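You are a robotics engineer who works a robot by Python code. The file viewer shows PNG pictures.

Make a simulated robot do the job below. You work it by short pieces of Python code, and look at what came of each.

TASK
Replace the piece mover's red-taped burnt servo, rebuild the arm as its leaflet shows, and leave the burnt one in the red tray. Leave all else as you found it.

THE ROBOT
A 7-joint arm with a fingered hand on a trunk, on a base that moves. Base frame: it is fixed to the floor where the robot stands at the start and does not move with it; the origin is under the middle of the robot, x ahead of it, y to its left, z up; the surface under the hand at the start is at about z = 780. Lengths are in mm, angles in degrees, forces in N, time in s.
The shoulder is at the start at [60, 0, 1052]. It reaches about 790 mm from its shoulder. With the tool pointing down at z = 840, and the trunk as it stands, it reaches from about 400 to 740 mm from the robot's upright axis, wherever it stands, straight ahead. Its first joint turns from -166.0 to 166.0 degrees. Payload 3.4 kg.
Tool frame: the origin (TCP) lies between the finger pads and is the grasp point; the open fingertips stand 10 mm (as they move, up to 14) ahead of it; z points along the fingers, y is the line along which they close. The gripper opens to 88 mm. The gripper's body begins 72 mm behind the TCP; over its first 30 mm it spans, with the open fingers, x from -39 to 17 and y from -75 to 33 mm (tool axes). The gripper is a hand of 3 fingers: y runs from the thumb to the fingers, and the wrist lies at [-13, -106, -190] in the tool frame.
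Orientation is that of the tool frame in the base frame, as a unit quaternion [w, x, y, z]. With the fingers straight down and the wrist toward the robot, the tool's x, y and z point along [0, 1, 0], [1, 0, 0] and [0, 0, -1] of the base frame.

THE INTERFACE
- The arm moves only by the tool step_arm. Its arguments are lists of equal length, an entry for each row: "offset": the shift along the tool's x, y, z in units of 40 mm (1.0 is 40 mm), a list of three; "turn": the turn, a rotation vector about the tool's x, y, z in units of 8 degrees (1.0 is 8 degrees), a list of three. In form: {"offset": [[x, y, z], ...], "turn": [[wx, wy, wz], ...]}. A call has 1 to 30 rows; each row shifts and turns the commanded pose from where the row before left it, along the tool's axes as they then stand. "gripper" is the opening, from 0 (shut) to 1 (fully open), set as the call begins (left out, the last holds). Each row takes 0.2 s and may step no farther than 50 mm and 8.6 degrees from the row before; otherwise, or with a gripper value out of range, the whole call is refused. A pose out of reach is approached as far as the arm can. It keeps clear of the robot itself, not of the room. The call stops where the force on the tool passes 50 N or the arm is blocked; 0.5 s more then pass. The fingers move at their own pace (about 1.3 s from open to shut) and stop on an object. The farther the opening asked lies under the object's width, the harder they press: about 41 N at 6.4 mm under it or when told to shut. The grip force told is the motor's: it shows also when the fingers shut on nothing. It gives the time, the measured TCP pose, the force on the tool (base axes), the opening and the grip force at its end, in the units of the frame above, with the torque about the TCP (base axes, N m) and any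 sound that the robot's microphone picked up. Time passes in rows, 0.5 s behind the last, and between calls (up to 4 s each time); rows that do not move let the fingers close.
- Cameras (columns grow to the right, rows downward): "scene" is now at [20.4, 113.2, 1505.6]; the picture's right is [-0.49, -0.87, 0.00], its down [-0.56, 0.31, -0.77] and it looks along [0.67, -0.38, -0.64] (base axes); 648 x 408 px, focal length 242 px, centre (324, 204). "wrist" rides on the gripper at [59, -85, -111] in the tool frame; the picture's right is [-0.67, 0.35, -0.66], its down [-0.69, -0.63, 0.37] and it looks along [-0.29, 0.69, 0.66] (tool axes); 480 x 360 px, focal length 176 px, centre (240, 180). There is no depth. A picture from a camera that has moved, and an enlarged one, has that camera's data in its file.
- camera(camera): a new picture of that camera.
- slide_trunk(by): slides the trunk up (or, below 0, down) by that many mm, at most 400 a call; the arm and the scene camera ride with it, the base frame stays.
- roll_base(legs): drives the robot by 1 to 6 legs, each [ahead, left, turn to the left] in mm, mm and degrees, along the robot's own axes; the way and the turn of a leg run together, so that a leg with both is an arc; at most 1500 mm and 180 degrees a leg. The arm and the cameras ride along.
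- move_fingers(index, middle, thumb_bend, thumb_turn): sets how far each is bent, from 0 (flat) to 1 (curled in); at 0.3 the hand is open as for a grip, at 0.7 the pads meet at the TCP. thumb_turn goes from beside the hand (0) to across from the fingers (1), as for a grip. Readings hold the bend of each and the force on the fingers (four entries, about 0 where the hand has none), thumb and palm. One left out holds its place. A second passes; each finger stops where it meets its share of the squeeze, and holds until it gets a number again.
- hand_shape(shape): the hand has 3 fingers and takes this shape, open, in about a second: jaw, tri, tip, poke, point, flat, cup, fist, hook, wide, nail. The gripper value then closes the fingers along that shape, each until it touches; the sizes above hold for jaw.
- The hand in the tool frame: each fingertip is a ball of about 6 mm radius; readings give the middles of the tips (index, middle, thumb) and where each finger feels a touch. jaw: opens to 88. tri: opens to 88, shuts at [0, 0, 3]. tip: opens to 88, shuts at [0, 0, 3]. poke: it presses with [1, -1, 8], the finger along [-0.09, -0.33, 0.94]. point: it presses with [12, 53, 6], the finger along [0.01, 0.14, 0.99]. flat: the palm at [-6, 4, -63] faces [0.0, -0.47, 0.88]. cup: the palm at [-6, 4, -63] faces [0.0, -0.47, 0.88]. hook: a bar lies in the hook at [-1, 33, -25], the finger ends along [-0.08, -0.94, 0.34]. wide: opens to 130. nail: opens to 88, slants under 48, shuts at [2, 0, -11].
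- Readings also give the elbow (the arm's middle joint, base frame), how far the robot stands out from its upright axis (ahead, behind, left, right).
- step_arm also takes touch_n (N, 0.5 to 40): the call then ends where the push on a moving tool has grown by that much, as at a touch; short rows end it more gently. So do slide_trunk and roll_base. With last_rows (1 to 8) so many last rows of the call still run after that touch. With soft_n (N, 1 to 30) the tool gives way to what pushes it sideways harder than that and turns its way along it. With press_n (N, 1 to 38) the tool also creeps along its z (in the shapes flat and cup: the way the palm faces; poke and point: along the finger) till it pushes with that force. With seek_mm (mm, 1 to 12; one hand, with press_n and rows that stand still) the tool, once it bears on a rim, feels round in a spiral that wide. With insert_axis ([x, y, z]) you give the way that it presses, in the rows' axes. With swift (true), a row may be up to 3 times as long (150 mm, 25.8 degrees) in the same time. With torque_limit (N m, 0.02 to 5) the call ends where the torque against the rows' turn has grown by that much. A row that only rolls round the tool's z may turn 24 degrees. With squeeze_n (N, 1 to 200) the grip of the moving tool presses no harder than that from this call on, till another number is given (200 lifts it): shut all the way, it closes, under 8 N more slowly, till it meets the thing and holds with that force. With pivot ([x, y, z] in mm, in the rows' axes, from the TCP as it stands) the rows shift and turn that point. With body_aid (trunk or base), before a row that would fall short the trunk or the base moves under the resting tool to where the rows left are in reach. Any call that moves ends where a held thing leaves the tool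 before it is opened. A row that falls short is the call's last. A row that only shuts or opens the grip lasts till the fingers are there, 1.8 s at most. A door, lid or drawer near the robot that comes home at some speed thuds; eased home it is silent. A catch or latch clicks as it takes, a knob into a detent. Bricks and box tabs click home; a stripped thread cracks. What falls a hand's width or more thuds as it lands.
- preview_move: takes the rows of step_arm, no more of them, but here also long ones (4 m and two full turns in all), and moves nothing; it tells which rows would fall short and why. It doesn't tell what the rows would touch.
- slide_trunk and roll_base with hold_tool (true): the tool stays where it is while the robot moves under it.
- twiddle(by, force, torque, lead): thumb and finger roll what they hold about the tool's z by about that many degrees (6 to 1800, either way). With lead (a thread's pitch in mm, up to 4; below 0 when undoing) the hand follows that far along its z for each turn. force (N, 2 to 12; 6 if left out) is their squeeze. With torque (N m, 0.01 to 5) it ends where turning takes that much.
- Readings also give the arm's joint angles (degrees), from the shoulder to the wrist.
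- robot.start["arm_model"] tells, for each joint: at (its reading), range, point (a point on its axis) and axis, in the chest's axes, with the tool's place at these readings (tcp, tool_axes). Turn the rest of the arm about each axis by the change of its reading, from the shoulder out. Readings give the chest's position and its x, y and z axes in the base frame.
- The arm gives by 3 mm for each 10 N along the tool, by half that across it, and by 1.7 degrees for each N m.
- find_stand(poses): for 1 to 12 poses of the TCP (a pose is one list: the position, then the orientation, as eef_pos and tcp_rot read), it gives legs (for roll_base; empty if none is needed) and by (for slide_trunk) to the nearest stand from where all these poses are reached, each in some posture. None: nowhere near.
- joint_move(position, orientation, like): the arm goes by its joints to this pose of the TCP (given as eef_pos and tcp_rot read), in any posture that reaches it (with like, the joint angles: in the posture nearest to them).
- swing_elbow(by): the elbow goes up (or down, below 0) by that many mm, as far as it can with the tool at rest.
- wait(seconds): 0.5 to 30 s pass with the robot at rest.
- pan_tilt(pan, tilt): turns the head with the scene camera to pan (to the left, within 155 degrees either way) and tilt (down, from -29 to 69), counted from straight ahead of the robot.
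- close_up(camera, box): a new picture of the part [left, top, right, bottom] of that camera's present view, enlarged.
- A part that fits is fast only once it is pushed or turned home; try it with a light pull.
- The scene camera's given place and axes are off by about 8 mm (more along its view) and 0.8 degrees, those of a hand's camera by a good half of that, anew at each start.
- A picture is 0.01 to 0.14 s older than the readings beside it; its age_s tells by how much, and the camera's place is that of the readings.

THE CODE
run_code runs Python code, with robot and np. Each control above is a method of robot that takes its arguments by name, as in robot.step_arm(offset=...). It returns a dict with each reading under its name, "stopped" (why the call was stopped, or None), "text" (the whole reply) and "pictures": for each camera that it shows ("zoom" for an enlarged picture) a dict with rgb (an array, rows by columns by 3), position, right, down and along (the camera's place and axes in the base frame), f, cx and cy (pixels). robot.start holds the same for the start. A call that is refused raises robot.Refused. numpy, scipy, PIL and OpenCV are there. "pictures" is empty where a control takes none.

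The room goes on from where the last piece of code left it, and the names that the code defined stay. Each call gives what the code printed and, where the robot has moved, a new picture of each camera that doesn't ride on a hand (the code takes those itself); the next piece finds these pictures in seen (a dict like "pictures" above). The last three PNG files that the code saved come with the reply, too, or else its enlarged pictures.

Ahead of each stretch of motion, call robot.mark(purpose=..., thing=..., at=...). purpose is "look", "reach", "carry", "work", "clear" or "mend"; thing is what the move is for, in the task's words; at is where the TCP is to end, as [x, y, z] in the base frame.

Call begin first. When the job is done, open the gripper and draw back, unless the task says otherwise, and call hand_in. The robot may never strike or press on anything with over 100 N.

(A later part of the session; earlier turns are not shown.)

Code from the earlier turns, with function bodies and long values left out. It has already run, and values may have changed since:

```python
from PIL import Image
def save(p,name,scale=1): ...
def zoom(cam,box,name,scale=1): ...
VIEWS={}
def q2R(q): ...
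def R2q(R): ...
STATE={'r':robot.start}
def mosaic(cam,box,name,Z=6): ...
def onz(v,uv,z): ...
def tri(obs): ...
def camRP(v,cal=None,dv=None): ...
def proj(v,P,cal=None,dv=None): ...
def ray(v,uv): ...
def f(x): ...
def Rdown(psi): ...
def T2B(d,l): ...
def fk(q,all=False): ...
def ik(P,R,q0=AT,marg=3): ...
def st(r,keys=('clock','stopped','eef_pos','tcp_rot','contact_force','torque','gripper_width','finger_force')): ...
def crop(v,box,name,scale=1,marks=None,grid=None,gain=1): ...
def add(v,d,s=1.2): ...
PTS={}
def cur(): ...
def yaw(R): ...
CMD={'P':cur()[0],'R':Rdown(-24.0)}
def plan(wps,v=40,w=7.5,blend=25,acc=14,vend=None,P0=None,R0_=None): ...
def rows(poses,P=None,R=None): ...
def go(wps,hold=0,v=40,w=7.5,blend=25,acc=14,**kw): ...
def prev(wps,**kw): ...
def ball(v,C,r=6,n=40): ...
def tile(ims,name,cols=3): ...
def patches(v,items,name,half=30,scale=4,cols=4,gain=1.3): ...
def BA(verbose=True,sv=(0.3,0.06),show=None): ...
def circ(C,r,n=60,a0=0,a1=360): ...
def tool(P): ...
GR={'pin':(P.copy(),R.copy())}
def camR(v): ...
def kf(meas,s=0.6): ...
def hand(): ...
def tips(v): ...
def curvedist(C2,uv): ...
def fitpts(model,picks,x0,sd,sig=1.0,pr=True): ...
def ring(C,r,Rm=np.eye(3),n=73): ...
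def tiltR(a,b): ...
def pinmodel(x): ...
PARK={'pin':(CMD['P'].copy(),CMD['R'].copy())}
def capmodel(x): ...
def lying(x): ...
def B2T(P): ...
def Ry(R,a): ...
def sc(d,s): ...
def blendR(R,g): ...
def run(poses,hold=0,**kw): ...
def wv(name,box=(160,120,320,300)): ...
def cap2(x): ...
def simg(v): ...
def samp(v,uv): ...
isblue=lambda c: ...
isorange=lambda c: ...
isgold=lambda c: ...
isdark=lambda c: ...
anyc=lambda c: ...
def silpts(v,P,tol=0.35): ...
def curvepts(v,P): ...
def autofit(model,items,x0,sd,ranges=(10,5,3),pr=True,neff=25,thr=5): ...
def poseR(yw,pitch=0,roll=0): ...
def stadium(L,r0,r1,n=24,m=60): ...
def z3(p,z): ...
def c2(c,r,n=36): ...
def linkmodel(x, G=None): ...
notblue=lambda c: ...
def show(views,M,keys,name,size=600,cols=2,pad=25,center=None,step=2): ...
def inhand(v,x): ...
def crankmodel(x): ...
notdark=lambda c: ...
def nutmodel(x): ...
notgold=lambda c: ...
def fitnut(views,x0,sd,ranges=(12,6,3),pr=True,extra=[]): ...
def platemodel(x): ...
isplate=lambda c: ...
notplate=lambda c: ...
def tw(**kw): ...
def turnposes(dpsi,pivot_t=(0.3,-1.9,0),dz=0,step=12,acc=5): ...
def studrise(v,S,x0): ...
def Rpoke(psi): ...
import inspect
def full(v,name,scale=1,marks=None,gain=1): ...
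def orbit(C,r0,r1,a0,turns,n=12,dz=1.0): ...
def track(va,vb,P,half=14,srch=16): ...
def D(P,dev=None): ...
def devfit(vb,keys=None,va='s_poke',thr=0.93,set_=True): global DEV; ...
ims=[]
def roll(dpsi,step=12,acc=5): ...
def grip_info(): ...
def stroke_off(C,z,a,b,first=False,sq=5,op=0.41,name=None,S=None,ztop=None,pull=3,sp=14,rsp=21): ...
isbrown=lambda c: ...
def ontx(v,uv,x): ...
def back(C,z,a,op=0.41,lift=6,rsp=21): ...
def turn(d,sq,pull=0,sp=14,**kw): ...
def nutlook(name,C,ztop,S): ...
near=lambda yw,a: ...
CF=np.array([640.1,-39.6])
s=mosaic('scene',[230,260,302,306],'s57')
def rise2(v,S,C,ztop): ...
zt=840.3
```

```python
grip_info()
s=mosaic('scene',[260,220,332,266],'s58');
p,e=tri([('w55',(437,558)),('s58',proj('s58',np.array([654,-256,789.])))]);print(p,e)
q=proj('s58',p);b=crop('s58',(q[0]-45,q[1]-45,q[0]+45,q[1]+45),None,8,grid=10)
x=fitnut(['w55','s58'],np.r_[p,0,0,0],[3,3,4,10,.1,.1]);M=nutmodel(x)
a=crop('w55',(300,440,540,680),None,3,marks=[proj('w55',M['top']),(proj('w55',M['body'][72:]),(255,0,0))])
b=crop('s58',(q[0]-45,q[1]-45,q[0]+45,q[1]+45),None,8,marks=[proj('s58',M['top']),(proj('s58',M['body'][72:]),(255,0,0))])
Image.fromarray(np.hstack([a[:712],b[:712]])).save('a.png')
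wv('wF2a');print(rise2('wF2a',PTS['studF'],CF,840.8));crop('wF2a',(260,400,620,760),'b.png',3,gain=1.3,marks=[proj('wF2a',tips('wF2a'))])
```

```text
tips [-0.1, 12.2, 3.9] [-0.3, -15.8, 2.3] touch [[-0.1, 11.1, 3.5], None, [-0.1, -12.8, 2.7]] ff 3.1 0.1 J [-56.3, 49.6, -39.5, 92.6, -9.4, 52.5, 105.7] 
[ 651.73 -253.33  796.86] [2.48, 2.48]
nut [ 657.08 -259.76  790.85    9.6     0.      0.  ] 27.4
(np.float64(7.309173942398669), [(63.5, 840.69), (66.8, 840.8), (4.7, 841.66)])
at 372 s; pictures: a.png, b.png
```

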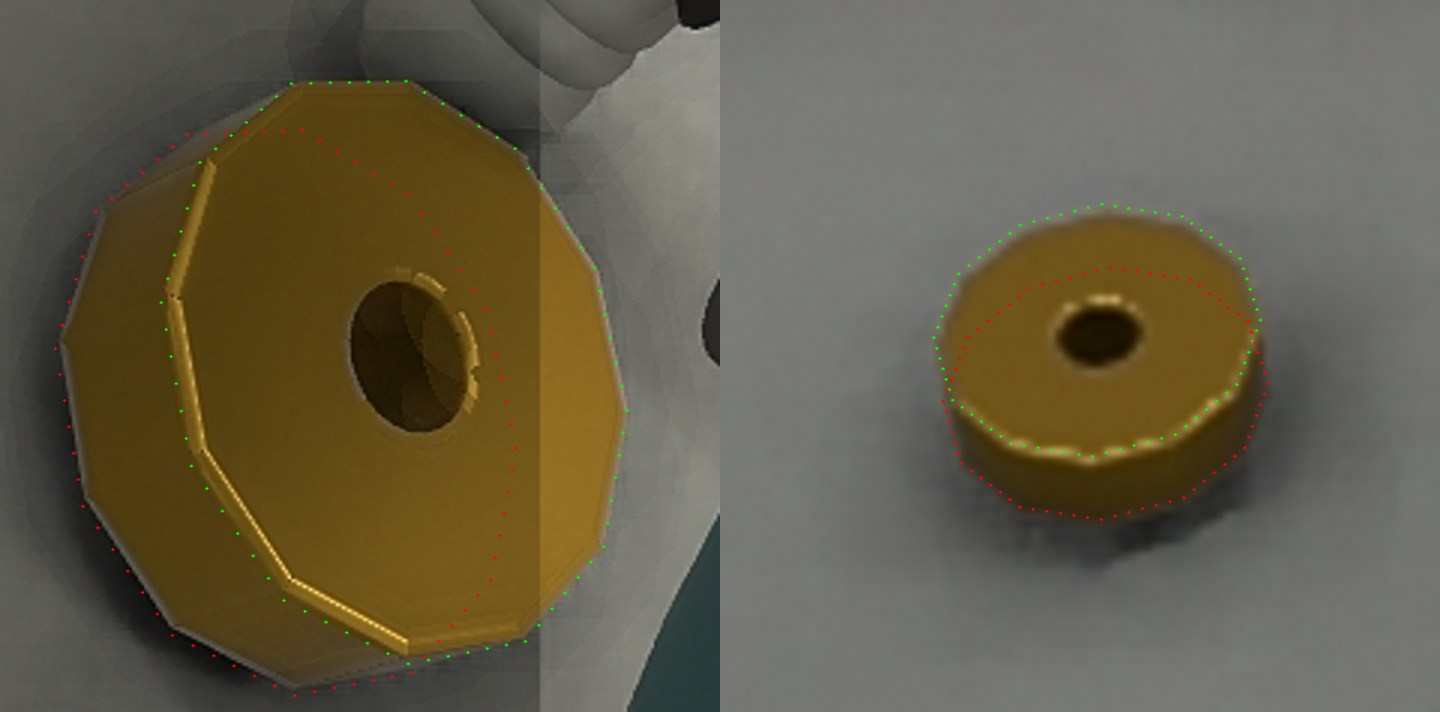

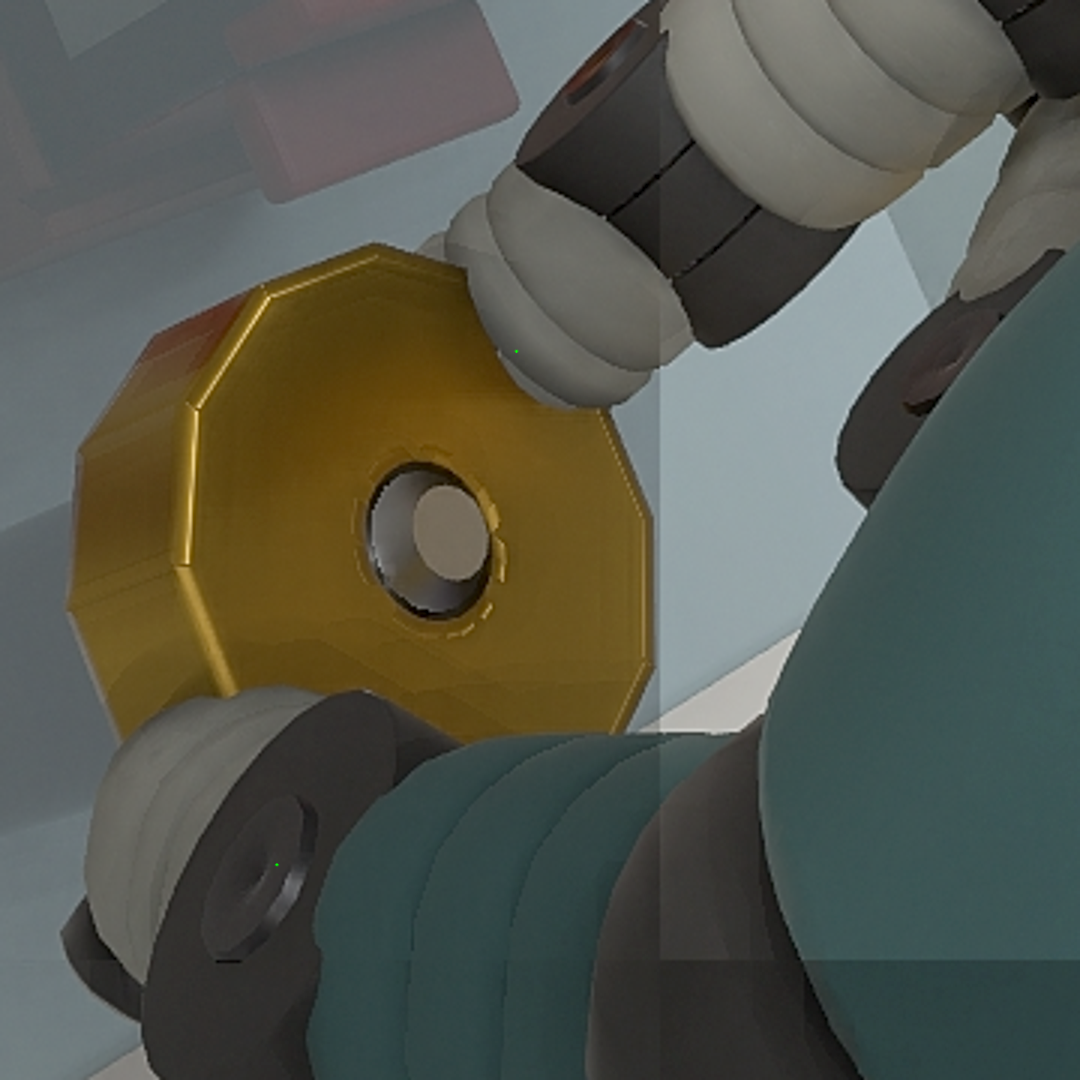

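```python
PARK['nutR']=x.copy()
def turn(d,sq,pull=0,sp=14,closed=False,**kw):
    if not closed:
        r=run([],hold=1,gripper=0,squeeze_n=sq)
        assert 8<r['gripper_width']<27.5,r['gripper_width']
    ps=roll(d,sp,6);P0,R1=ps[-1]
    r=run(ps+([(P0+[0,0,pull*q],R1) for q in (.5,1)] if pull else []),**kw);grip_info();return r
zt=840.8
r=turn(180,3.5,closed=True);zt+=.49
wv('wF2');print('   ',zt,rise2('wF2',PTS['studF'],CF,zt))
for i in range(3,7):
    back(CF,zt+0.1,-97)
    r=turn(180,3.5);zt+=0.49
    wv(f'wF{i}');print('   ',zt,rise2(f'wF{i}',PTS['studF'],CF,zt))
    assert r.get('touch') and r['touch'][0] and r['touch'][0][2]>0
ims=[]
for i in range(3,7):
    q=proj(f'wF{i}',np.r_[CF,842]);ims.append(crop(f'wF{i}',(q[0]-130,q[1]-130,q[0]+130,q[1]+130),None,2,gain=1.3)[:516,:516])
Image.fromarray(np.vstack([np.hstack(ims[:2]),np.hstack(ims[2:])])).save('a.png')
```

```text
t 375.6 stop: None | P [638.8 -40.6 841.8] est [639.13 -41.14 841.4 ] yaw 83.23 tilt [-0.11  0.01] err [-0.33  0.54  0.4 ] F [0.9 3.2 1.7] T [0.02, 0.04, 0.01] w 13.0 ff 3.3
  >> ['touch: [[0.4, 13.0, 4.9], -, [0.2, -11.8, 1.9]]']
   tips [1.4, 13.2, 3.4] [0.2, -14.2, 2.3] touch [[0.4, 13.0, 4.9], None, [0.2, -11.8, 1.9]] ff 5.2 0.1 J [-3.4, 49.0, -4.0, 79.4, -138.9, -70.1, 52.3] 
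    841.29 (np.float64(7.7668466613224), [(33.3, 840.6), (75.7, 841.28), (6.0, 842.55)])
t 378.9 stop: None | P [640.6 -38.5 840.4] est [640.57 -38.56 840.45] yaw -97.00 tilt [-0.11  0.01] err [ 0.5   1.1  -0.99] F [-0.7  0.5  1.6] T [-0.03, 0.03, -0.02] w 36.2 ff 0.0
t 380.4 stop: None | P [640.6 -38.2 840.5] est [640.59 -38.38 840.48] yaw -97.00 tilt [-0.11  0.01] err [0.03 0.36 0.05] F [-0.44 -0.37  1.74] T [-0.01, -0.01, 0.02] w 16.3 ff 2.9
  >> ['touch: [[0.5, 14.3, 2.8], -, [-0.4, -11.0, 1.3]]']
t 384.8 stop: None | P [641.1 -37.8 839.3] est [640.59 -38.38 840.48] yaw 82.89 tilt [ 0.34 -0.02] err [ 0.51  0.58 -1.18] F [2.  0.  4.5] T [0.2, -0.07, -0.02] w 12.3 ff 3.2
  >> ['touch: [[-0.2, 9.7, 2.5], -, [-0.1, -14.8, 4.4]]']
   tips [0.0, 11.4, 2.4] [-0.6, -16.8, 2.6] touch [[-0.2, 9.7, 2.5], None, [-0.1, -14.8, 4.4]] ff 2.7 0.0 J [-5.7, 49.0, -6.9, 79.8, -136.2, -70.3, 51.2] 
    841.78 (np.float64(9.445303101831533), [(11.6, 840.8), (76.2, 841.96), (76.2, 841.96)])
t 388.2 stop: None | P [640.7 -38.  841.7] est [640.67 -38.08 841.71] yaw -97.22 tilt [ 0. -0.] err [ 0.6   1.6  -0.18] F [1.2 0.9 0.4] T [0.02, 0.01, 0.01] w 35.0 ff 0.1
t 390.2 stop: None | P [640.2 -38.1 841.2] est [640.44 -38.09 841.46] yaw -97.11 tilt [ 0. -0.] err [-0.47 -0.02 -0.51] F [-0.19 -0.52  0.14] T [-0.03, 0.0, 0.01] w 23.3 ff 3.6
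  >> ['touch: [[-0.4, 13.3, 3.1], -, [-0.1, -11.8, 2.6]]']
t 393.9 stop: None | P [639.9 -39.3 841.5] est [640.44 -38.09 841.46] yaw 83.23 tilt [0.12 0.11] err [-0.54 -1.21  0.04] F [ 0.9 -0.6  2.4] T [0.02, -0.02, -0.01] w 23.3 ff 3.0
  >> ['touch: [[1.1, 12.8, 3.6], -, [-0.4, -12.6, 2.5]]']
   tips [-0.3, 16.8, 3.4] [0.3, -17.3, 2.1] touch [[1.1, 12.8, 3.6], None, [-0.4, -12.6, 2.5]] ff 3.0 0.1 J [-7.3, 49.3, -9.7, 79.4, -134.5, -71.8, 50.2] 
    842.27 (np.float64(28.746017755986507), [(74.8, 842.3), (74.8, 842.3), (74.8, 842.31)])
t 397.2 stop: None | P [639.2 -40.8 843.5] est [639.25 -40.74 843.44] yaw -96.88 tilt [0.01 0.11] err [-0.9  -1.2   1.13] F [ 0.6 -0.3 -0.8] T [-0.01, 0.01, 0.02] w 35.3 ff 0.1
t 398.6 stop: None | P [640.8 -40.3 843.1] est [640.01 -40.52 843.27] yaw -96.88 tilt [-0.01 -0.11] err [ 1.55  0.44 -0.34] F [-0.1   0.21  0.15] T [-0.01, 0.0, 0.02] w 18.4 ff 3.4
  >> ['touch: [[-0.6, 12.4, 3.5], -, [-0.2, -13.2, 3.1]]']
t 402.1 stop: None | P [640.4 -41.2 843.4] est [640.36 -41.14 843.39] yaw 83.00 tilt [-0.11  0.12] err [ 0.39 -0.68  0.13] F [1.9 0.6 0.2] T [0.03, 0.0, -0.03] w 17.6 ff 3.0
  >> ['touch: [[-0.5, 14.1, 3.4], -, [-1.7, -11.7, 3.2]]']
   tips [0.0, 17.5, 3.9] [-1.2, -15.4, 2.6] touch [[-0.5, 14.1, 3.4], None, [-1.7, -11.7, 3.2]] ff 4.9 0.1 J [-11.2, 49.9, -15.5, 79.3, -130.5, -73.8, 48.7] 
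    842.76 (np.float64(27.80811198642553), [(71.0, 842.79), (71.0, 842.79), (11.8, 843.84)])
t 405.2 stop: None | P [639.  -38.4 843.7] est [639.1  -38.51 843.62] yaw -96.77 tilt [-0.01 -0.11] err [-1.1   1.2   0.84] F [0.4 0.  0.6] T [0.0, 0.02, -0.06] w 35.1 ff 0.0
t 406.6 stop: None | P [639.  -38.4 843.7] est [639.05 -38.46 843.66] yaw -96.77 tilt [-0.01 -0.11] err [-0.1   0.11  0.08] F [-0.07 -0.1  -0.25] T [-0.01, 0.0, 0.01] w 22.0 ff 3.7
  >> ['touch: [[0.6, 13.2, 3.0], -, [-0.7, -11.2, 2.0]]']
t 410.2 stop: None | P [639.9 -39.8 844. ] est [639.05 -38.46 843.66] yaw 83.12 tilt [0. 0.] err [ 0.85 -1.34  0.34] F [2.8 0.2 0.6] T [0.02, -0.02, -0.02] w 21.4 ff 3.3
  >> ['touch: [[0.5, 13.3, 2.7], -, [-0.8, -11.9, 2.2]]']
   tips [-0.6, 16.4, 3.2] [-0.3, -16.3, 1.9] touch [[0.5, 13.3, 2.7], None, [-0.8, -11.9, 2.2]] ff 4.1 0.1 J [-14.8, 50.8, -20.8, 79.3, -126.7, -75.7, 47.1] 
    843.25 (np.float64(25.740284797679166), [(61.5, 843.25), (61.5, 843.25), (26.4, 843.88)])
at 410 s; pictures: scene, a.png
```

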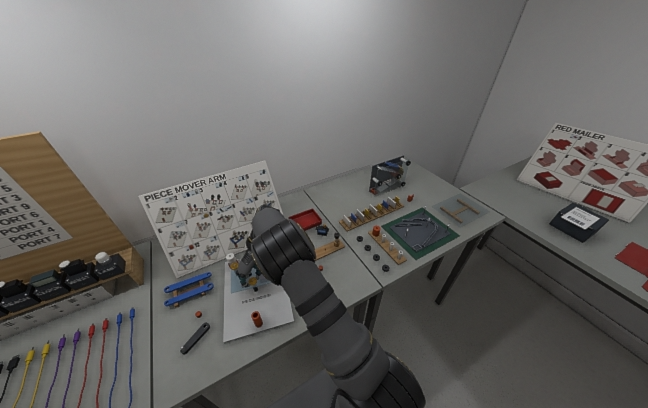

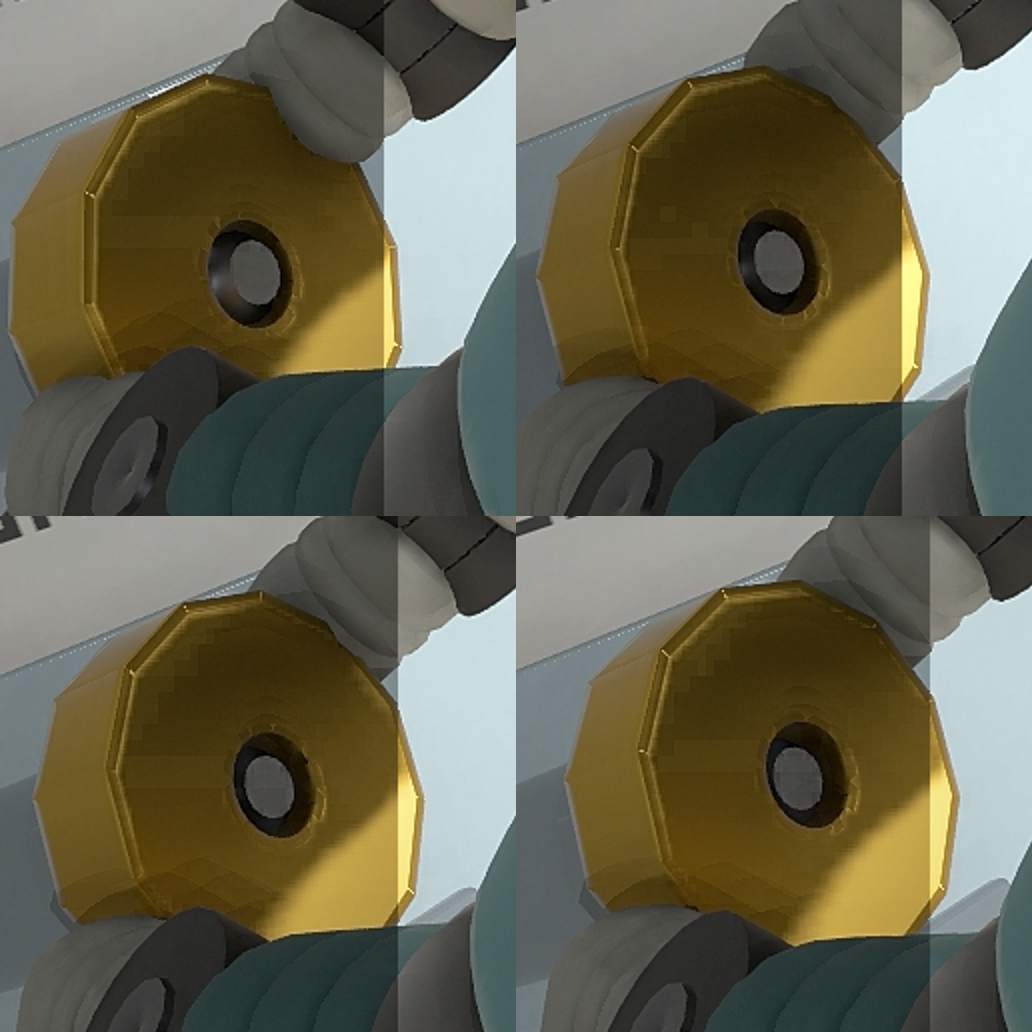

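```python
src=inspect.getsource(run).replace("(0.01*ang)**2","(KANG[0]*ang)**2");KANG=[0.002];exec(src)
def recentre(C,g=0.6,k=3.):
    F=np.array(STATE['r']['contact_force'][:2]);CMD['P']=CMD['P'].copy();CMD['P'][:2]+=g*(C[:2]-F/k-CMD['P'][:2]);CMD['var']=0.35**2
recentre(CF,0.8)
back(CF,zt+0.2,-98)
r=turn(185,3.2,pull=2.5,sp=12);zt+=0.5
wv('wF7');crop('wF7',(260,400,620,760),'a.png',3,gain=1.3);hand()
```

```text
t 413.5 stop: None | P [640.2 -41.3 843.7] est [640.14 -40.3  843.55] yaw -97.91 tilt [ 0.11 -0.12] err [ 0.1  -1.7   0.25] F [0. 0. 0.] T [0.0, 0.03, 0.01] w 34.5 ff 0.1
t 414.9 stop: None | P [640.  -41.6 843.7] est [640.1  -40.69 843.6 ] yaw -97.80 tilt [-0.01 -0.11] err [-0.14 -1.3   0.15] F [-0.39 -0.91  0.24] T [-0.06, 0.03, 0.0] w 18.9 ff 3.3
  >> ['touch: [[1.2, 12.0, 4.0], -, [0.1, -12.8, 2.0]]']
t 419.4 stop: None | P [640.2 -39.6 844.4] est [640.1  -40.69 846.1 ] yaw 87.25 tilt [ 0.11 -0.23] err [ 0.1   1.09 -1.7 ] F [-0.4  2.3 -0.9] T [0.01, 0.0, -0.01] w 19.8 ff 2.9
  >> ['touch: [[1.6, 12.0, 3.9], -, [-1.4, -13.0, 2.0]]']
   tips [0.0, 15.8, 3.5] [-1.4, -17.5, 2.1] touch [[1.6, 12.0, 3.9], None, [-1.4, -13.0, 2.0]] ff 5.2 0.0 J [-17.1, 52.6, -24.3, 76.8, -125.9, -79.4, 44.4] 
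{'shape': 'tip', 'bend': [0.6, 0.97, 0.59, 1.0], 'finger forces': [5.2, 0.1, 0.0, 0.0, 2.4, 0.1], 'fingertips': [[0.0, 15.8, 3.5], [-7.9, -2.8, -44.8], [-1.4, -17.5, 2.1]], 'joint angles': [-17.1, 52.6, -24.3, 76.8, -125.9, -79.4, 44.4], "joints allow a turn about the tool's z of": [280.0, -240.0], 'trunk travel left (down, up)': [-525.0, 65.0]}
at 419 s; pictures: scene, a.png
```

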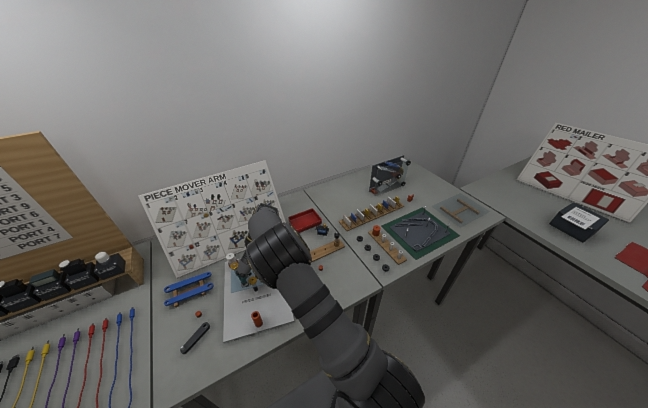

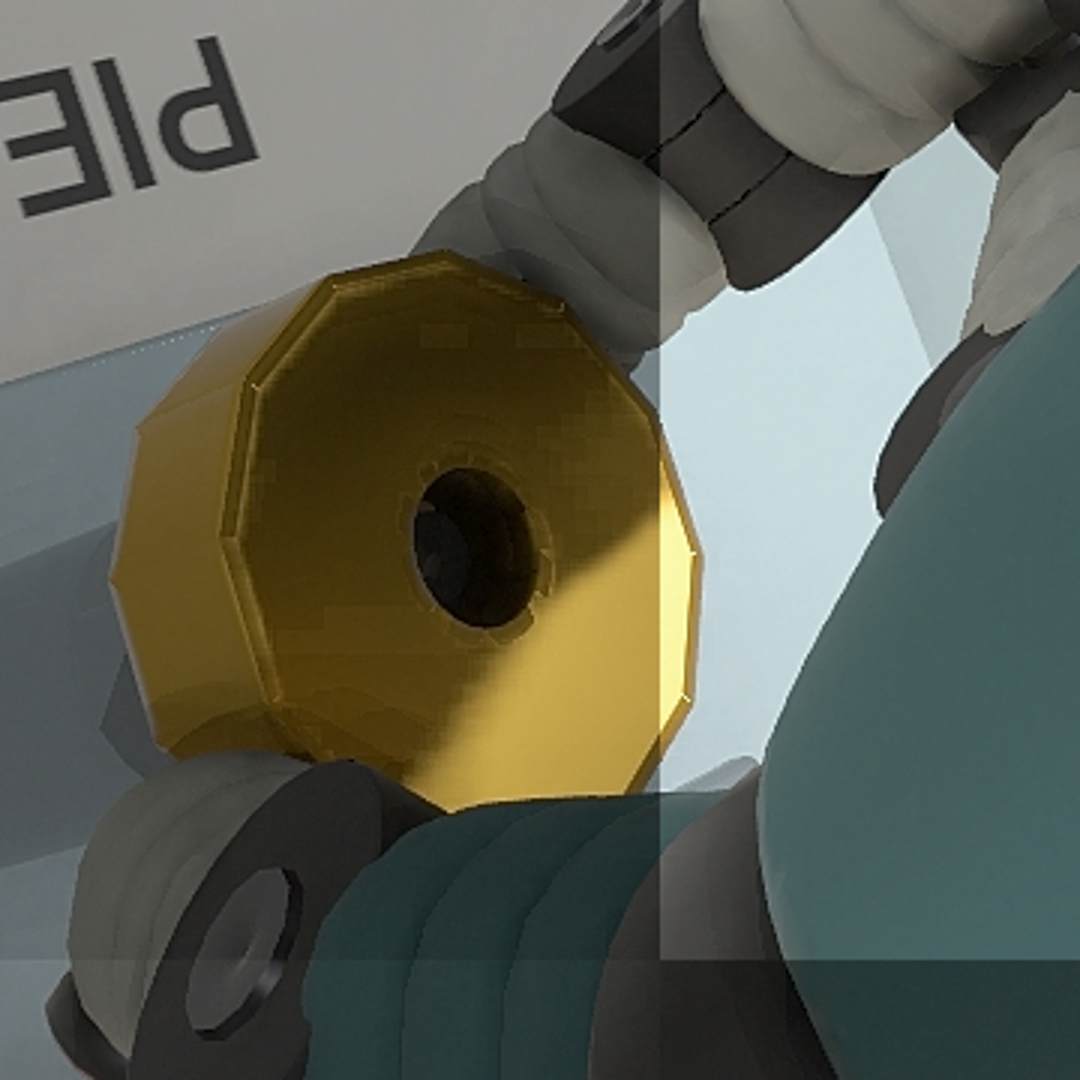

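```python
robot.mark(purpose='carry',thing='front thumb nut',at=[634,-297,791])
P0=CMD['P'].copy()
r=run([(P0+[0,.7,q],CMD['R']) for q in (1,3,6,9,12,15)],touch_n=3);grip_info()
wv('wF8');crop('wF8',(160,400,620,860),'a.png',2.2,gain=1.3)
s=mosaic('scene',[230,260,302,306],'s59');full(s,'b.png',2,gain=1.3)
```

```text
t 421.2 stop: None | P [639.9 -39.  859.9] est [640.02 -39.59 860.62] yaw 87.14 tilt [ 0.22 -0.23] err [-0.2   0.99 -1.2 ] F [ 0.   0.6 -0.6] T [-0.04, 0.04, 0.01] w 16.0 ff 3.2
  >> ['touch: [[0.3, 10.2, 4.4], -, [-0.4, -13.5, 3.5]]']
   tips [-0.4, 15.5, 3.8] [-0.2, -18.6, 2.9] touch [[0.3, 10.2, 4.4], None, [-0.4, -13.5, 3.5]] ff 3.4 0.1 J [-17.5, 50.8, -24.8, 76.9, -126.4, -80.6, 45.7]
at 421 s; pictures: scene, a.png, b.png
```

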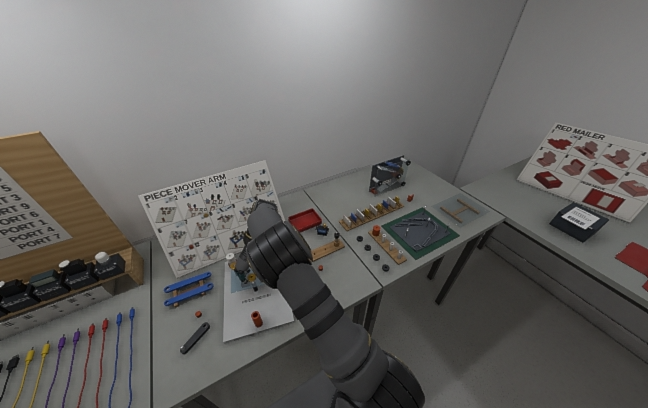

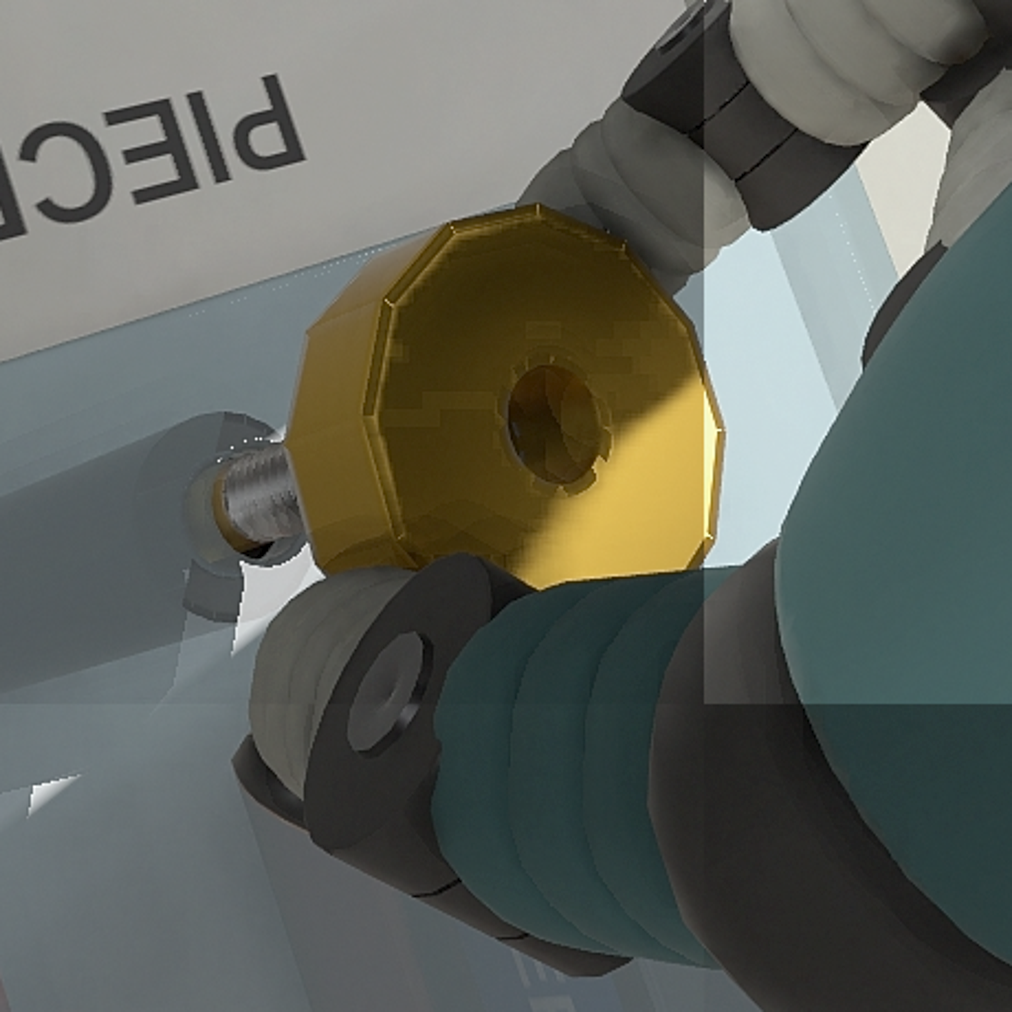

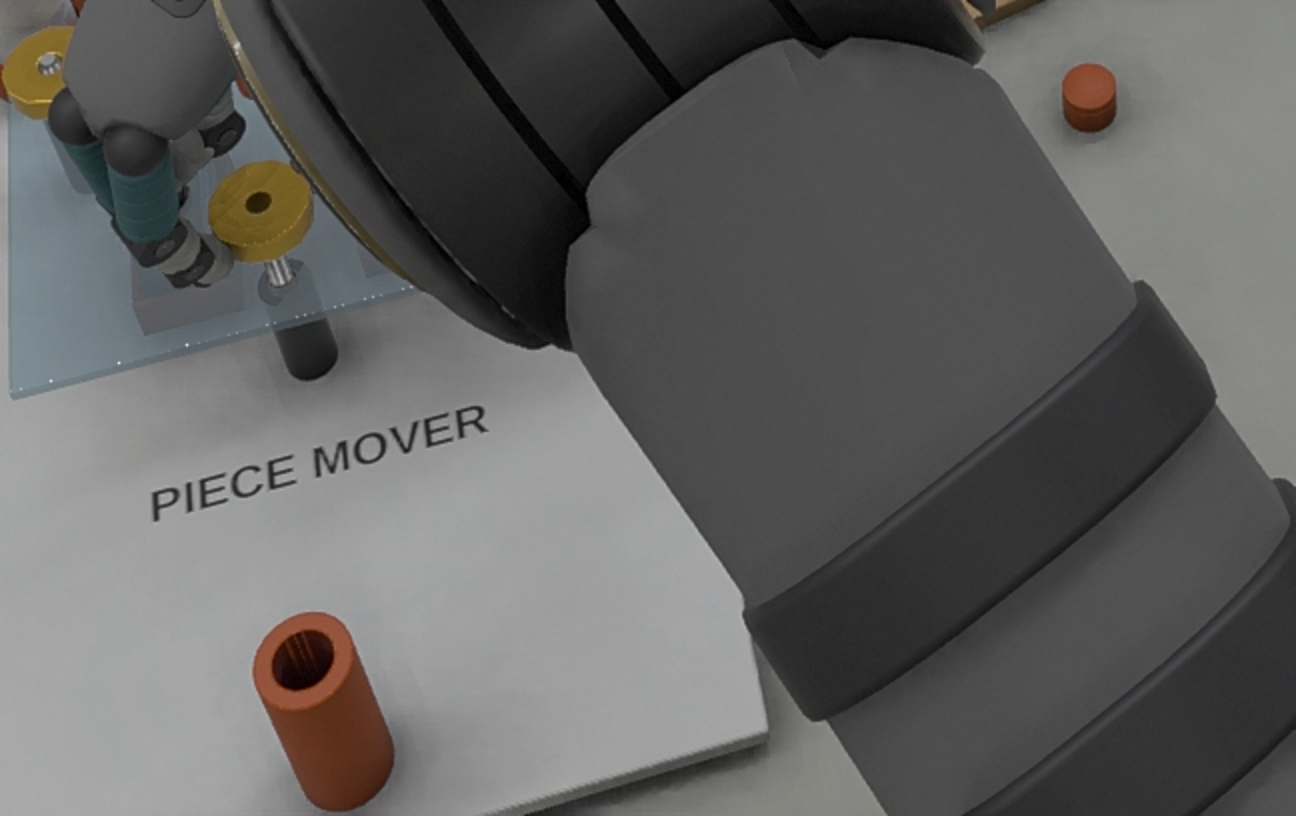

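```python
PN=np.array(T2B(700,-17))[:2];print(PN)
P0=CMD['P'].copy()
r=go([(P0+[0,0,12],None),(np.r_[P0[:2]*.25+PN*.75,868],Rdown(10)),(np.r_[PN,830],Rdown(-15)),(np.r_[PN,803],Rdown(-15))],v=36,w=7.5,acc=8,blend=[8,40,12])
grip_info();assert r.get('touch')
v=wv('w60');full('w60','a.png',gain=1.3)
x=fitnut(['w60'],np.r_[CMD['P']+CMD['R']@[0,-1.6,0.3],0,0,0],[2,2,.5,10,5,5]);print((x[:3]-CMD['P'])@CMD['R'])
```

```text
[ 633.09 -299.14]
t 425.4 stop: None | P [ 633.2 -299.7  802.5] est [ 633.18 -299.58  802.61] yaw -14.63 tilt [0.09 0.07] err [ 0.11 -0.56 -0.5 ] F [0.4 0.8 1.2] T [-0.02, 0.0, 0.0] w 19.0 ff 3.2
  >> ['touch: [[1.5, 11.4, 4.6], -, [-0.6, -13.9, 2.5]]']
   tips [-0.4, 15.5, 3.8] [-0.6, -19.0, 2.5] touch [[1.5, 11.4, 4.6], None, [-0.6, -13.9, 2.5]] ff 3.3 0.0 J [-3.5, 57.5, -34.6, 83.7, -91.0, -38.1, 89.9] 
nut [ 633.05 -299.83  802.09   21.24    0.22    0.74] 26.5
[-0.5  -0.54  0.2 ]
at 425 s; pictures: scene, a.png
```

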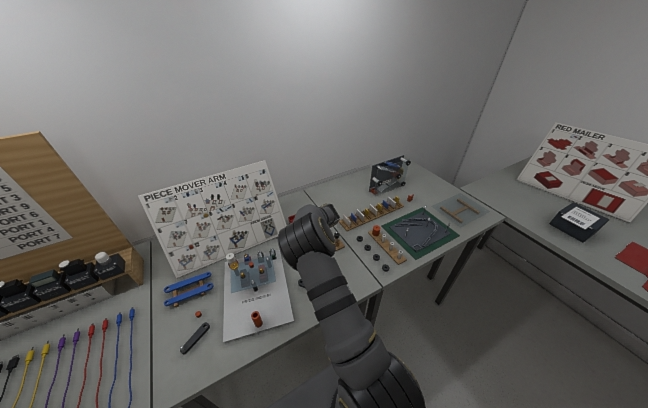

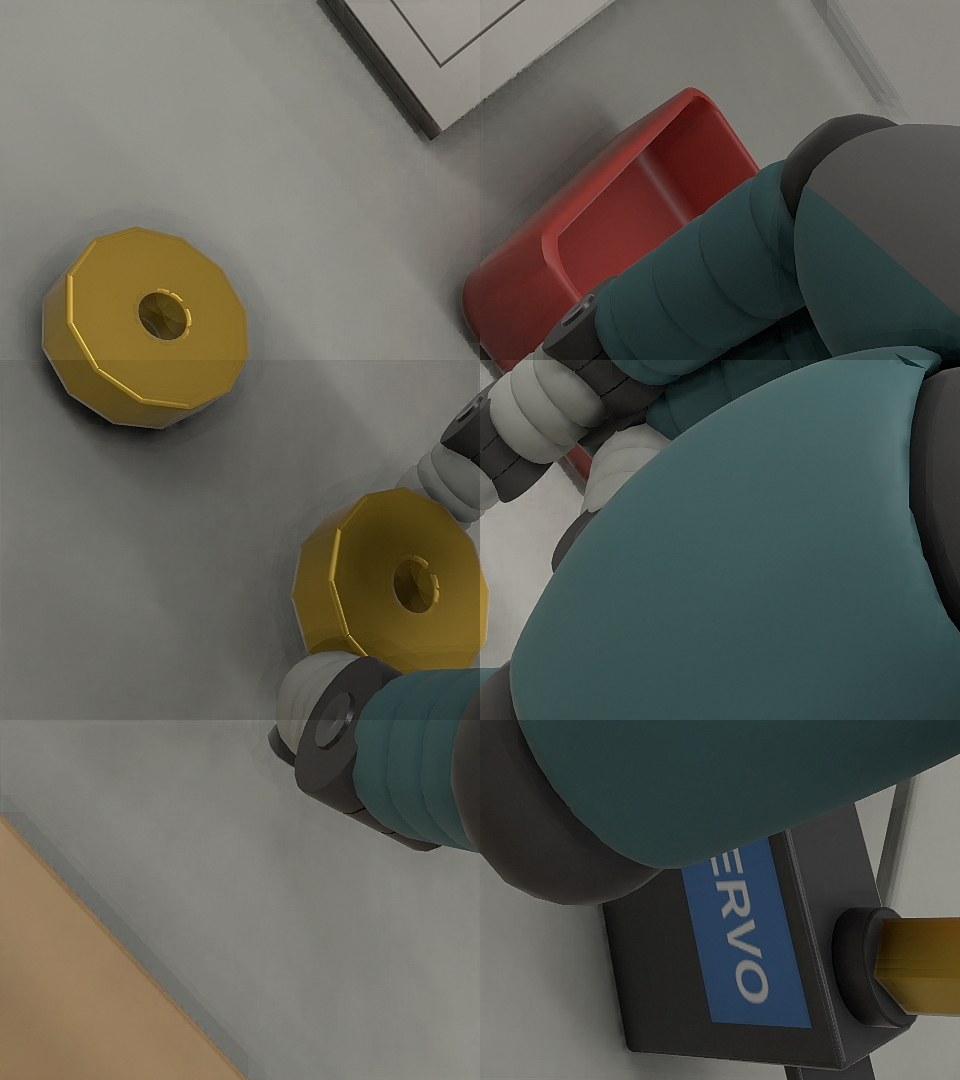

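```python
r=go([(np.r_[CMD['P'][:2],791.0],None)],v=7,acc=4,touch_n=2.5)
robot.mark(purpose='clear',thing='front thumb nut',at=[float(CMD['P'][0]),float(CMD['P'][1]),830])
r=run([],hold=1,gripper=0.41)
v=wv('w61');x=fitnut(['w61'],np.r_[CMD['P'][:2],790.8,0,0,0],[2,2,.3,10,.1,.1]);PARK['nutF']=x.copy();GR['nutF']=(CMD['P'].copy(),CMD['R'].copy())
crop('w61',(260,400,620,760),'a.png',2,gain=1.3)
NL=D(PTS['studL']);print(NL)
def prevlong(wps):
    off,tr=rows(wps);print(robot.preview_move(offset=off,turn=tr)['text'])
ws=[(np.r_[CMD['P'][:2],872],Rdown(-10)),(np.r_[NL[:2],874],Rdown(18)),(np.r_[NL[:2],840],Rdown(18))]+[(np.r_[NL[:2],840],Rdown(p)) for p in np.arange(30,131,10)]
prevlong(ws)
print(PTS['leafTL'],PTS['leafBL'],PTS['leafBR'])
```

```text
t 426.6 stop: None | P [ 633.8 -299.4  792.5] est [ 633.73 -299.45  791.47] yaw -14.63 tilt [0.09 0.07] err [0.09 0.08 1.5 ] F [ 0.5 -0.1 -0.2] T [0.0, -0.04, 0.0] w 19.0 ff 2.8
  >> ['touch: [[0.4, 11.1, 4.8], -, [0.2, -13.1, 2.4]]']
t 427.9 stop: None | P [ 633.9 -299.2  792.1] est [ 633.77 -299.39  791.62] yaw -14.54 tilt [0.09 0.07] err [0.17 0.25 0.63] F [ 0.07 -0.16 -0.01] T [0.06, 0.02, 0.01] w 36.8 ff 0.0
nut [ 633.89 -298.82  790.8     5.84   -0.     -0.  ] 10.5
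[735.91 -42.72 841.99]
would fall short: row 10, 11, 12, 13, 14 (row 10: the arm is stretched; short by 2.0 mm and 5.0 degrees; no clear posture reaches the last pose from here; it does with the base 200.0 mm ahead and 0.0 to the left; it does with the tool turned by [-3.0, -30.0, 0.0] degrees about the base axes; with body_aid the robot looks for a place from which the rows are in reach)
fingertips at the last pose, as now bent (base frame): [[721.0, -24.0, 837.0], [744.0, -39.0, 880.0], [752.0, -61.0, 838.0]]
[1035.5    30.6  1044.33] [896.91  89.08 785.4 ] [ 730.54 -294.69  784.32]
at 428 s; pictures: scene, a.png
```

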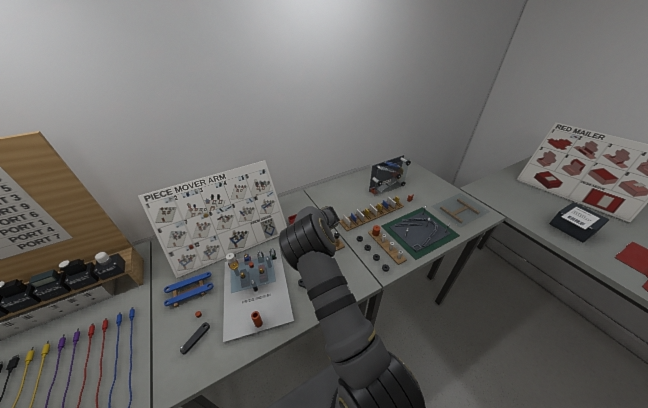

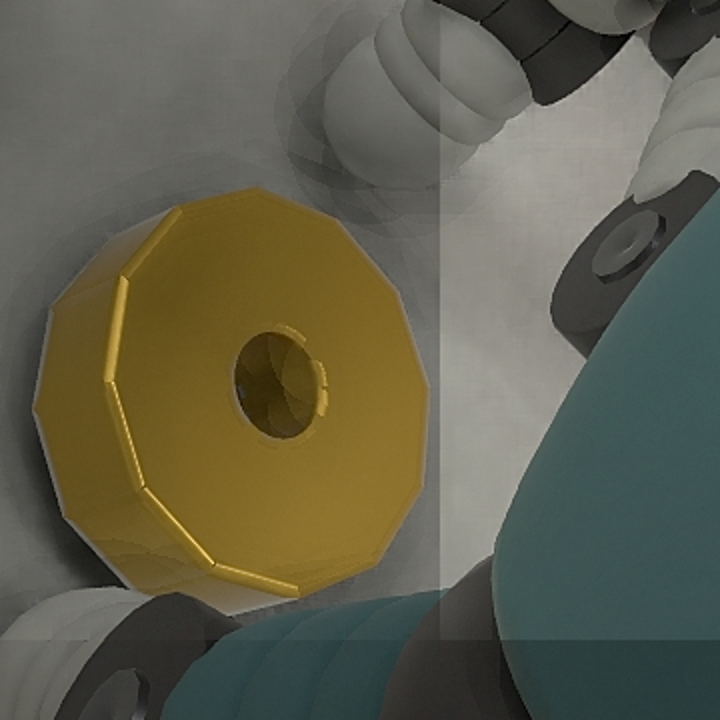

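```python
V=VIEWS['wF8'];
def tray(v,uv):
    o,d=ray(v,np.array(uv,float));return (o-V['tcp'])@V['R'],d@V['R']
a=crop('wF8',(420,280,640,500),None,4,grid=20,gain=1.6);b=crop('s59',(50,60,160,170),None,8,grid=10,gain=1.6)
Image.fromarray(np.hstack([a,b])).save('a.png')
print([ (k,VIEWS[k].get('tcp')) for k in VIEWS if k.startswith('w') and VIEWS[k].get('cam')=='wrist' and 40<proj(k,np.array([776,-55,842.]))[0]<VIEWS[k]['rgb'].shape[1]-40 and 40<proj(k,np.array([776,-55,842.]))[1]<VIEWS[k]['rgb'].shape[0]-40])
```

```text
[('w0', array([426.35,   8.74, 942.2 ])), ('w1', array([534.26, -96.56, 942.33])), ('w2', array([546.34,  33.76, 917.86])), ('w5', array([552.86,  30.14, 926.86])), ('w8', array([583.11, -92.06, 891.67])), ('w11', array([ 565.4 , -159.73,  849.45])), ('w19', array([678.85,  34.81, 880.13])), ('w20', array([677.26,  35.84, 860.39])), ('w21', array([677.11,  35.79, 877.41])), ('w24', array([570.24, -34.75, 886.25])), ('w25', array([568.98, -32.89, 857.28])), ('w26', array([568.83, -32.8 , 879.06])), ('w33', array([687.58, -18.05, 862.69])), ('w34', array([686.56, -18.33, 840.68])), ('w35', array([686.75, -18.48, 864.43])), ('w42', array([ 672.92, -130.53,  866.67])), ('w44b', array([ 672.55, -128.75,  851.98])), ('w47', array([ 671.78, -126.47,  840.15])), ('w51', array([ 669.12, -130.47,  839.83])), ('w52', array([ 668.88, -130.2 ,  840.26])), ('wR1', array([ 668.7 , -130.64,  840.4 ])), ('wR2', array([ 668.44, -130.77,  841.87])), ('wR3', array([ 668.68, -129.68,  841.99])), ('wR4', array([ 669.23, -131.33,  843.34])), ('wR5', array([ 667.57, -130.76,  845.43]))]
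at 428 s; pictures: a.png
```

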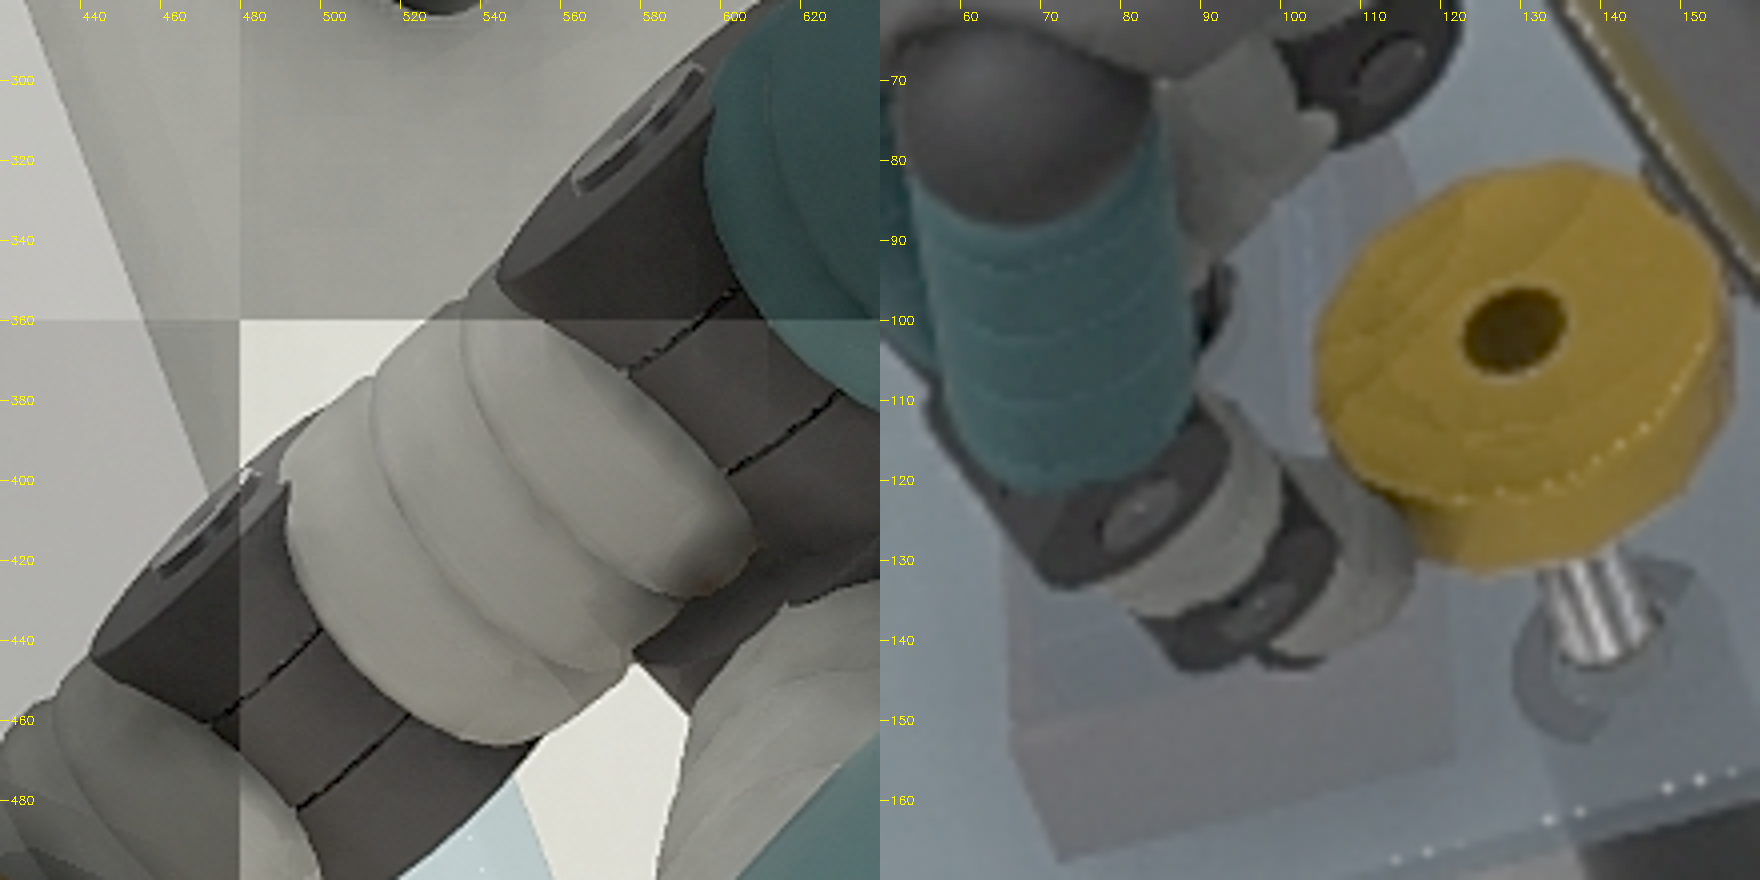

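```python
for nm,uw,us in [('dip',(470,410.5),(97,136)),('pip',(578,312),(82,124))]:
    o1,d1=tray('wF8',uw);o2,d2=tray('s59',us)
    t=np.linalg.solve(np.array([[d1[1],-d2[1]],[d1[2],-d2[2]]]),(o2-o1)[1:]);print(nm,o1+t[0]*d1,o2+t[1]*d2)
ims=[]
for vv in ['w8','w24','w26','w33','w35','s_orb2']:
    q=proj(vv,np.array([776,-55,838.]));h=110 if vv[0]=='w' else 55
    ims.append(crop(vv,(q[0]-h,q[1]-h,q[0]+h,q[1]+h),None,220/h,marks=[proj(vv,np.array([776,-55,842.])+z3(c2([0,0],14,24),0))])[:436,:436])
Image.fromarray(np.vstack([np.hstack(ims[:3]),np.hstack(ims[3:])])).save('a.png')
```

```text
dip [ 7.05 22.15 -5.9 ] [ 6.27 22.15 -5.9 ]
pip [  9.97  27.58 -26.61] [  9.33  27.58 -26.61]
at 428 s; pictures: a.png
```

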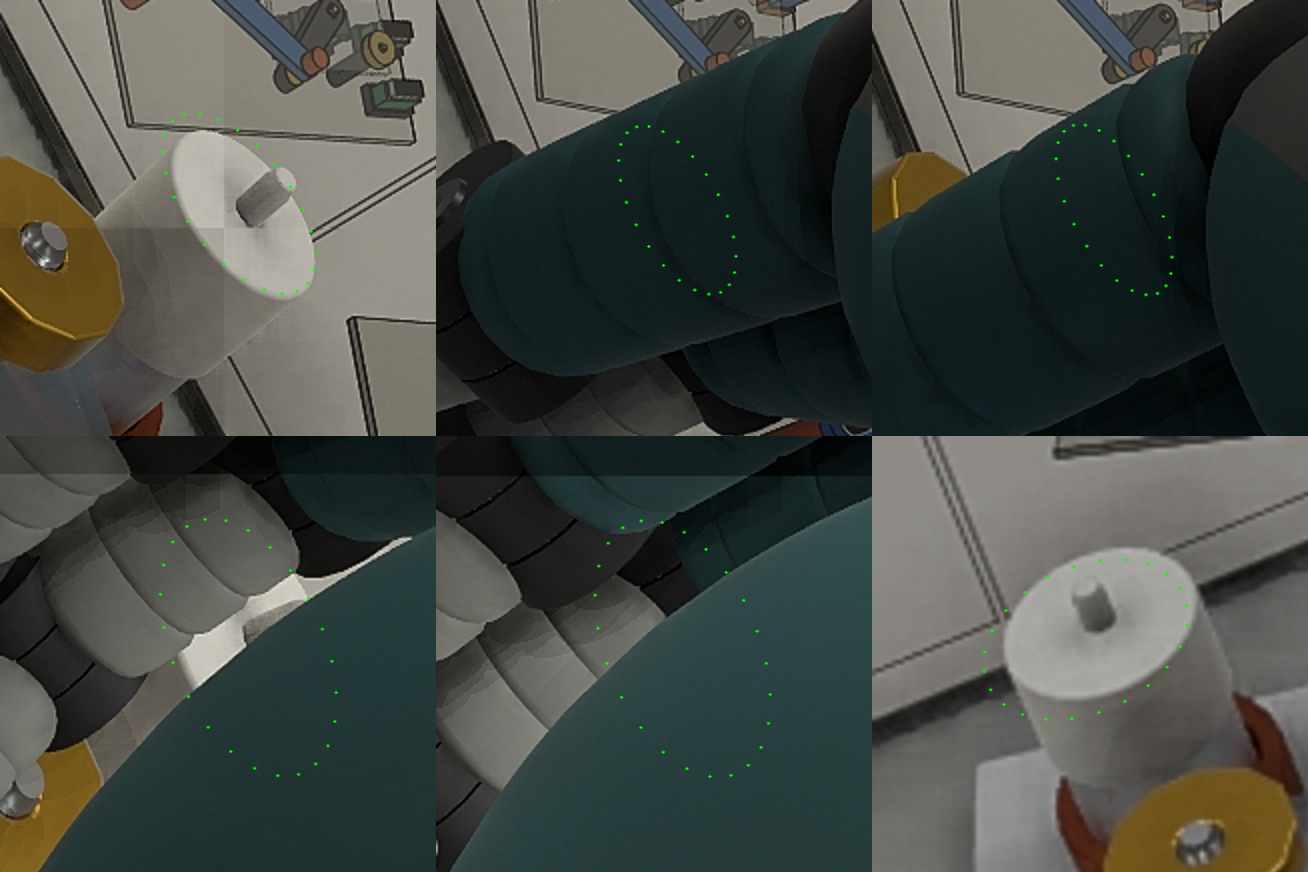

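```python
iswhite=lambda c:(c.min(-1)>135)
mm=lambda x:dict(top=x[:3]+z3(c2([0,0],x[3],48),0))
def P2(v,pts,x0):
    return pts
from scipy.optimize import least_squares
obs=[('w8',np.array([(193,130),(171,160),(185,215),(240,280),(288,299),(314,262),(290,200),(240,148)])/2+proj('w8',np.array([776,-55,838.]))-110)]
a=crop('s_poke',(380,185,470,275),None,8,grid=10);Image.fromarray(a).save('a.png')
q=proj('s_orb2',np.array([776,-55,838.]));o=np.array([int(q[0]-55),int(q[1]-55)])
sp=(np.array([(1004,650),(1020,685),(1060,699),(1120,688),(1175,650),(1197,600),(1180,562),(1135,547),(1070,562),(1022,600)])-[872,436])/4+o
q=proj('w8',np.array([776,-55,838.]));o=np.array([int(q[0]-110),int(q[1]-110)])
wp=np.array([(193,130),(171,160),(185,215),(240,280),(288,299),(314,262),(290,200),(240,148)])/2+o
def res(x):
    a=onz('w8',wp[0],x[2]);r1=[np.linalg.norm(onz('w8',p,x[2])[:2]-x[:2])-x[3] for p in wp]
    r2=[np.linalg.norm(onz('s_orb2',p,x[2])[:2]-D(x[:3])[:2])-x[3] for p in sp];return r1+r2
r_=least_squares(res,[776,-55,842,13]);print(r_.x,np.round(r_.fun,1));MOT=r_.x
print(np.linalg.norm(MOT[:2]-PTS['studL'][:2]),np.degrees(np.arctan2(*(MOT[:2]-PTS['studL'][:2])[::-1])))
```

```text
[781.1  -56.8  838.25  13.34] [ 0.3  0.1 -0.  -0.3 -0.   0.2 -0.2 -0.4 -0.1  0.3  0.1 -0.2 -0.1  0.1  0.3  0.2 -0.1 -0.1]
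47.02436046105432 -20.02654158450315
at 428 s; pictures: a.png
```

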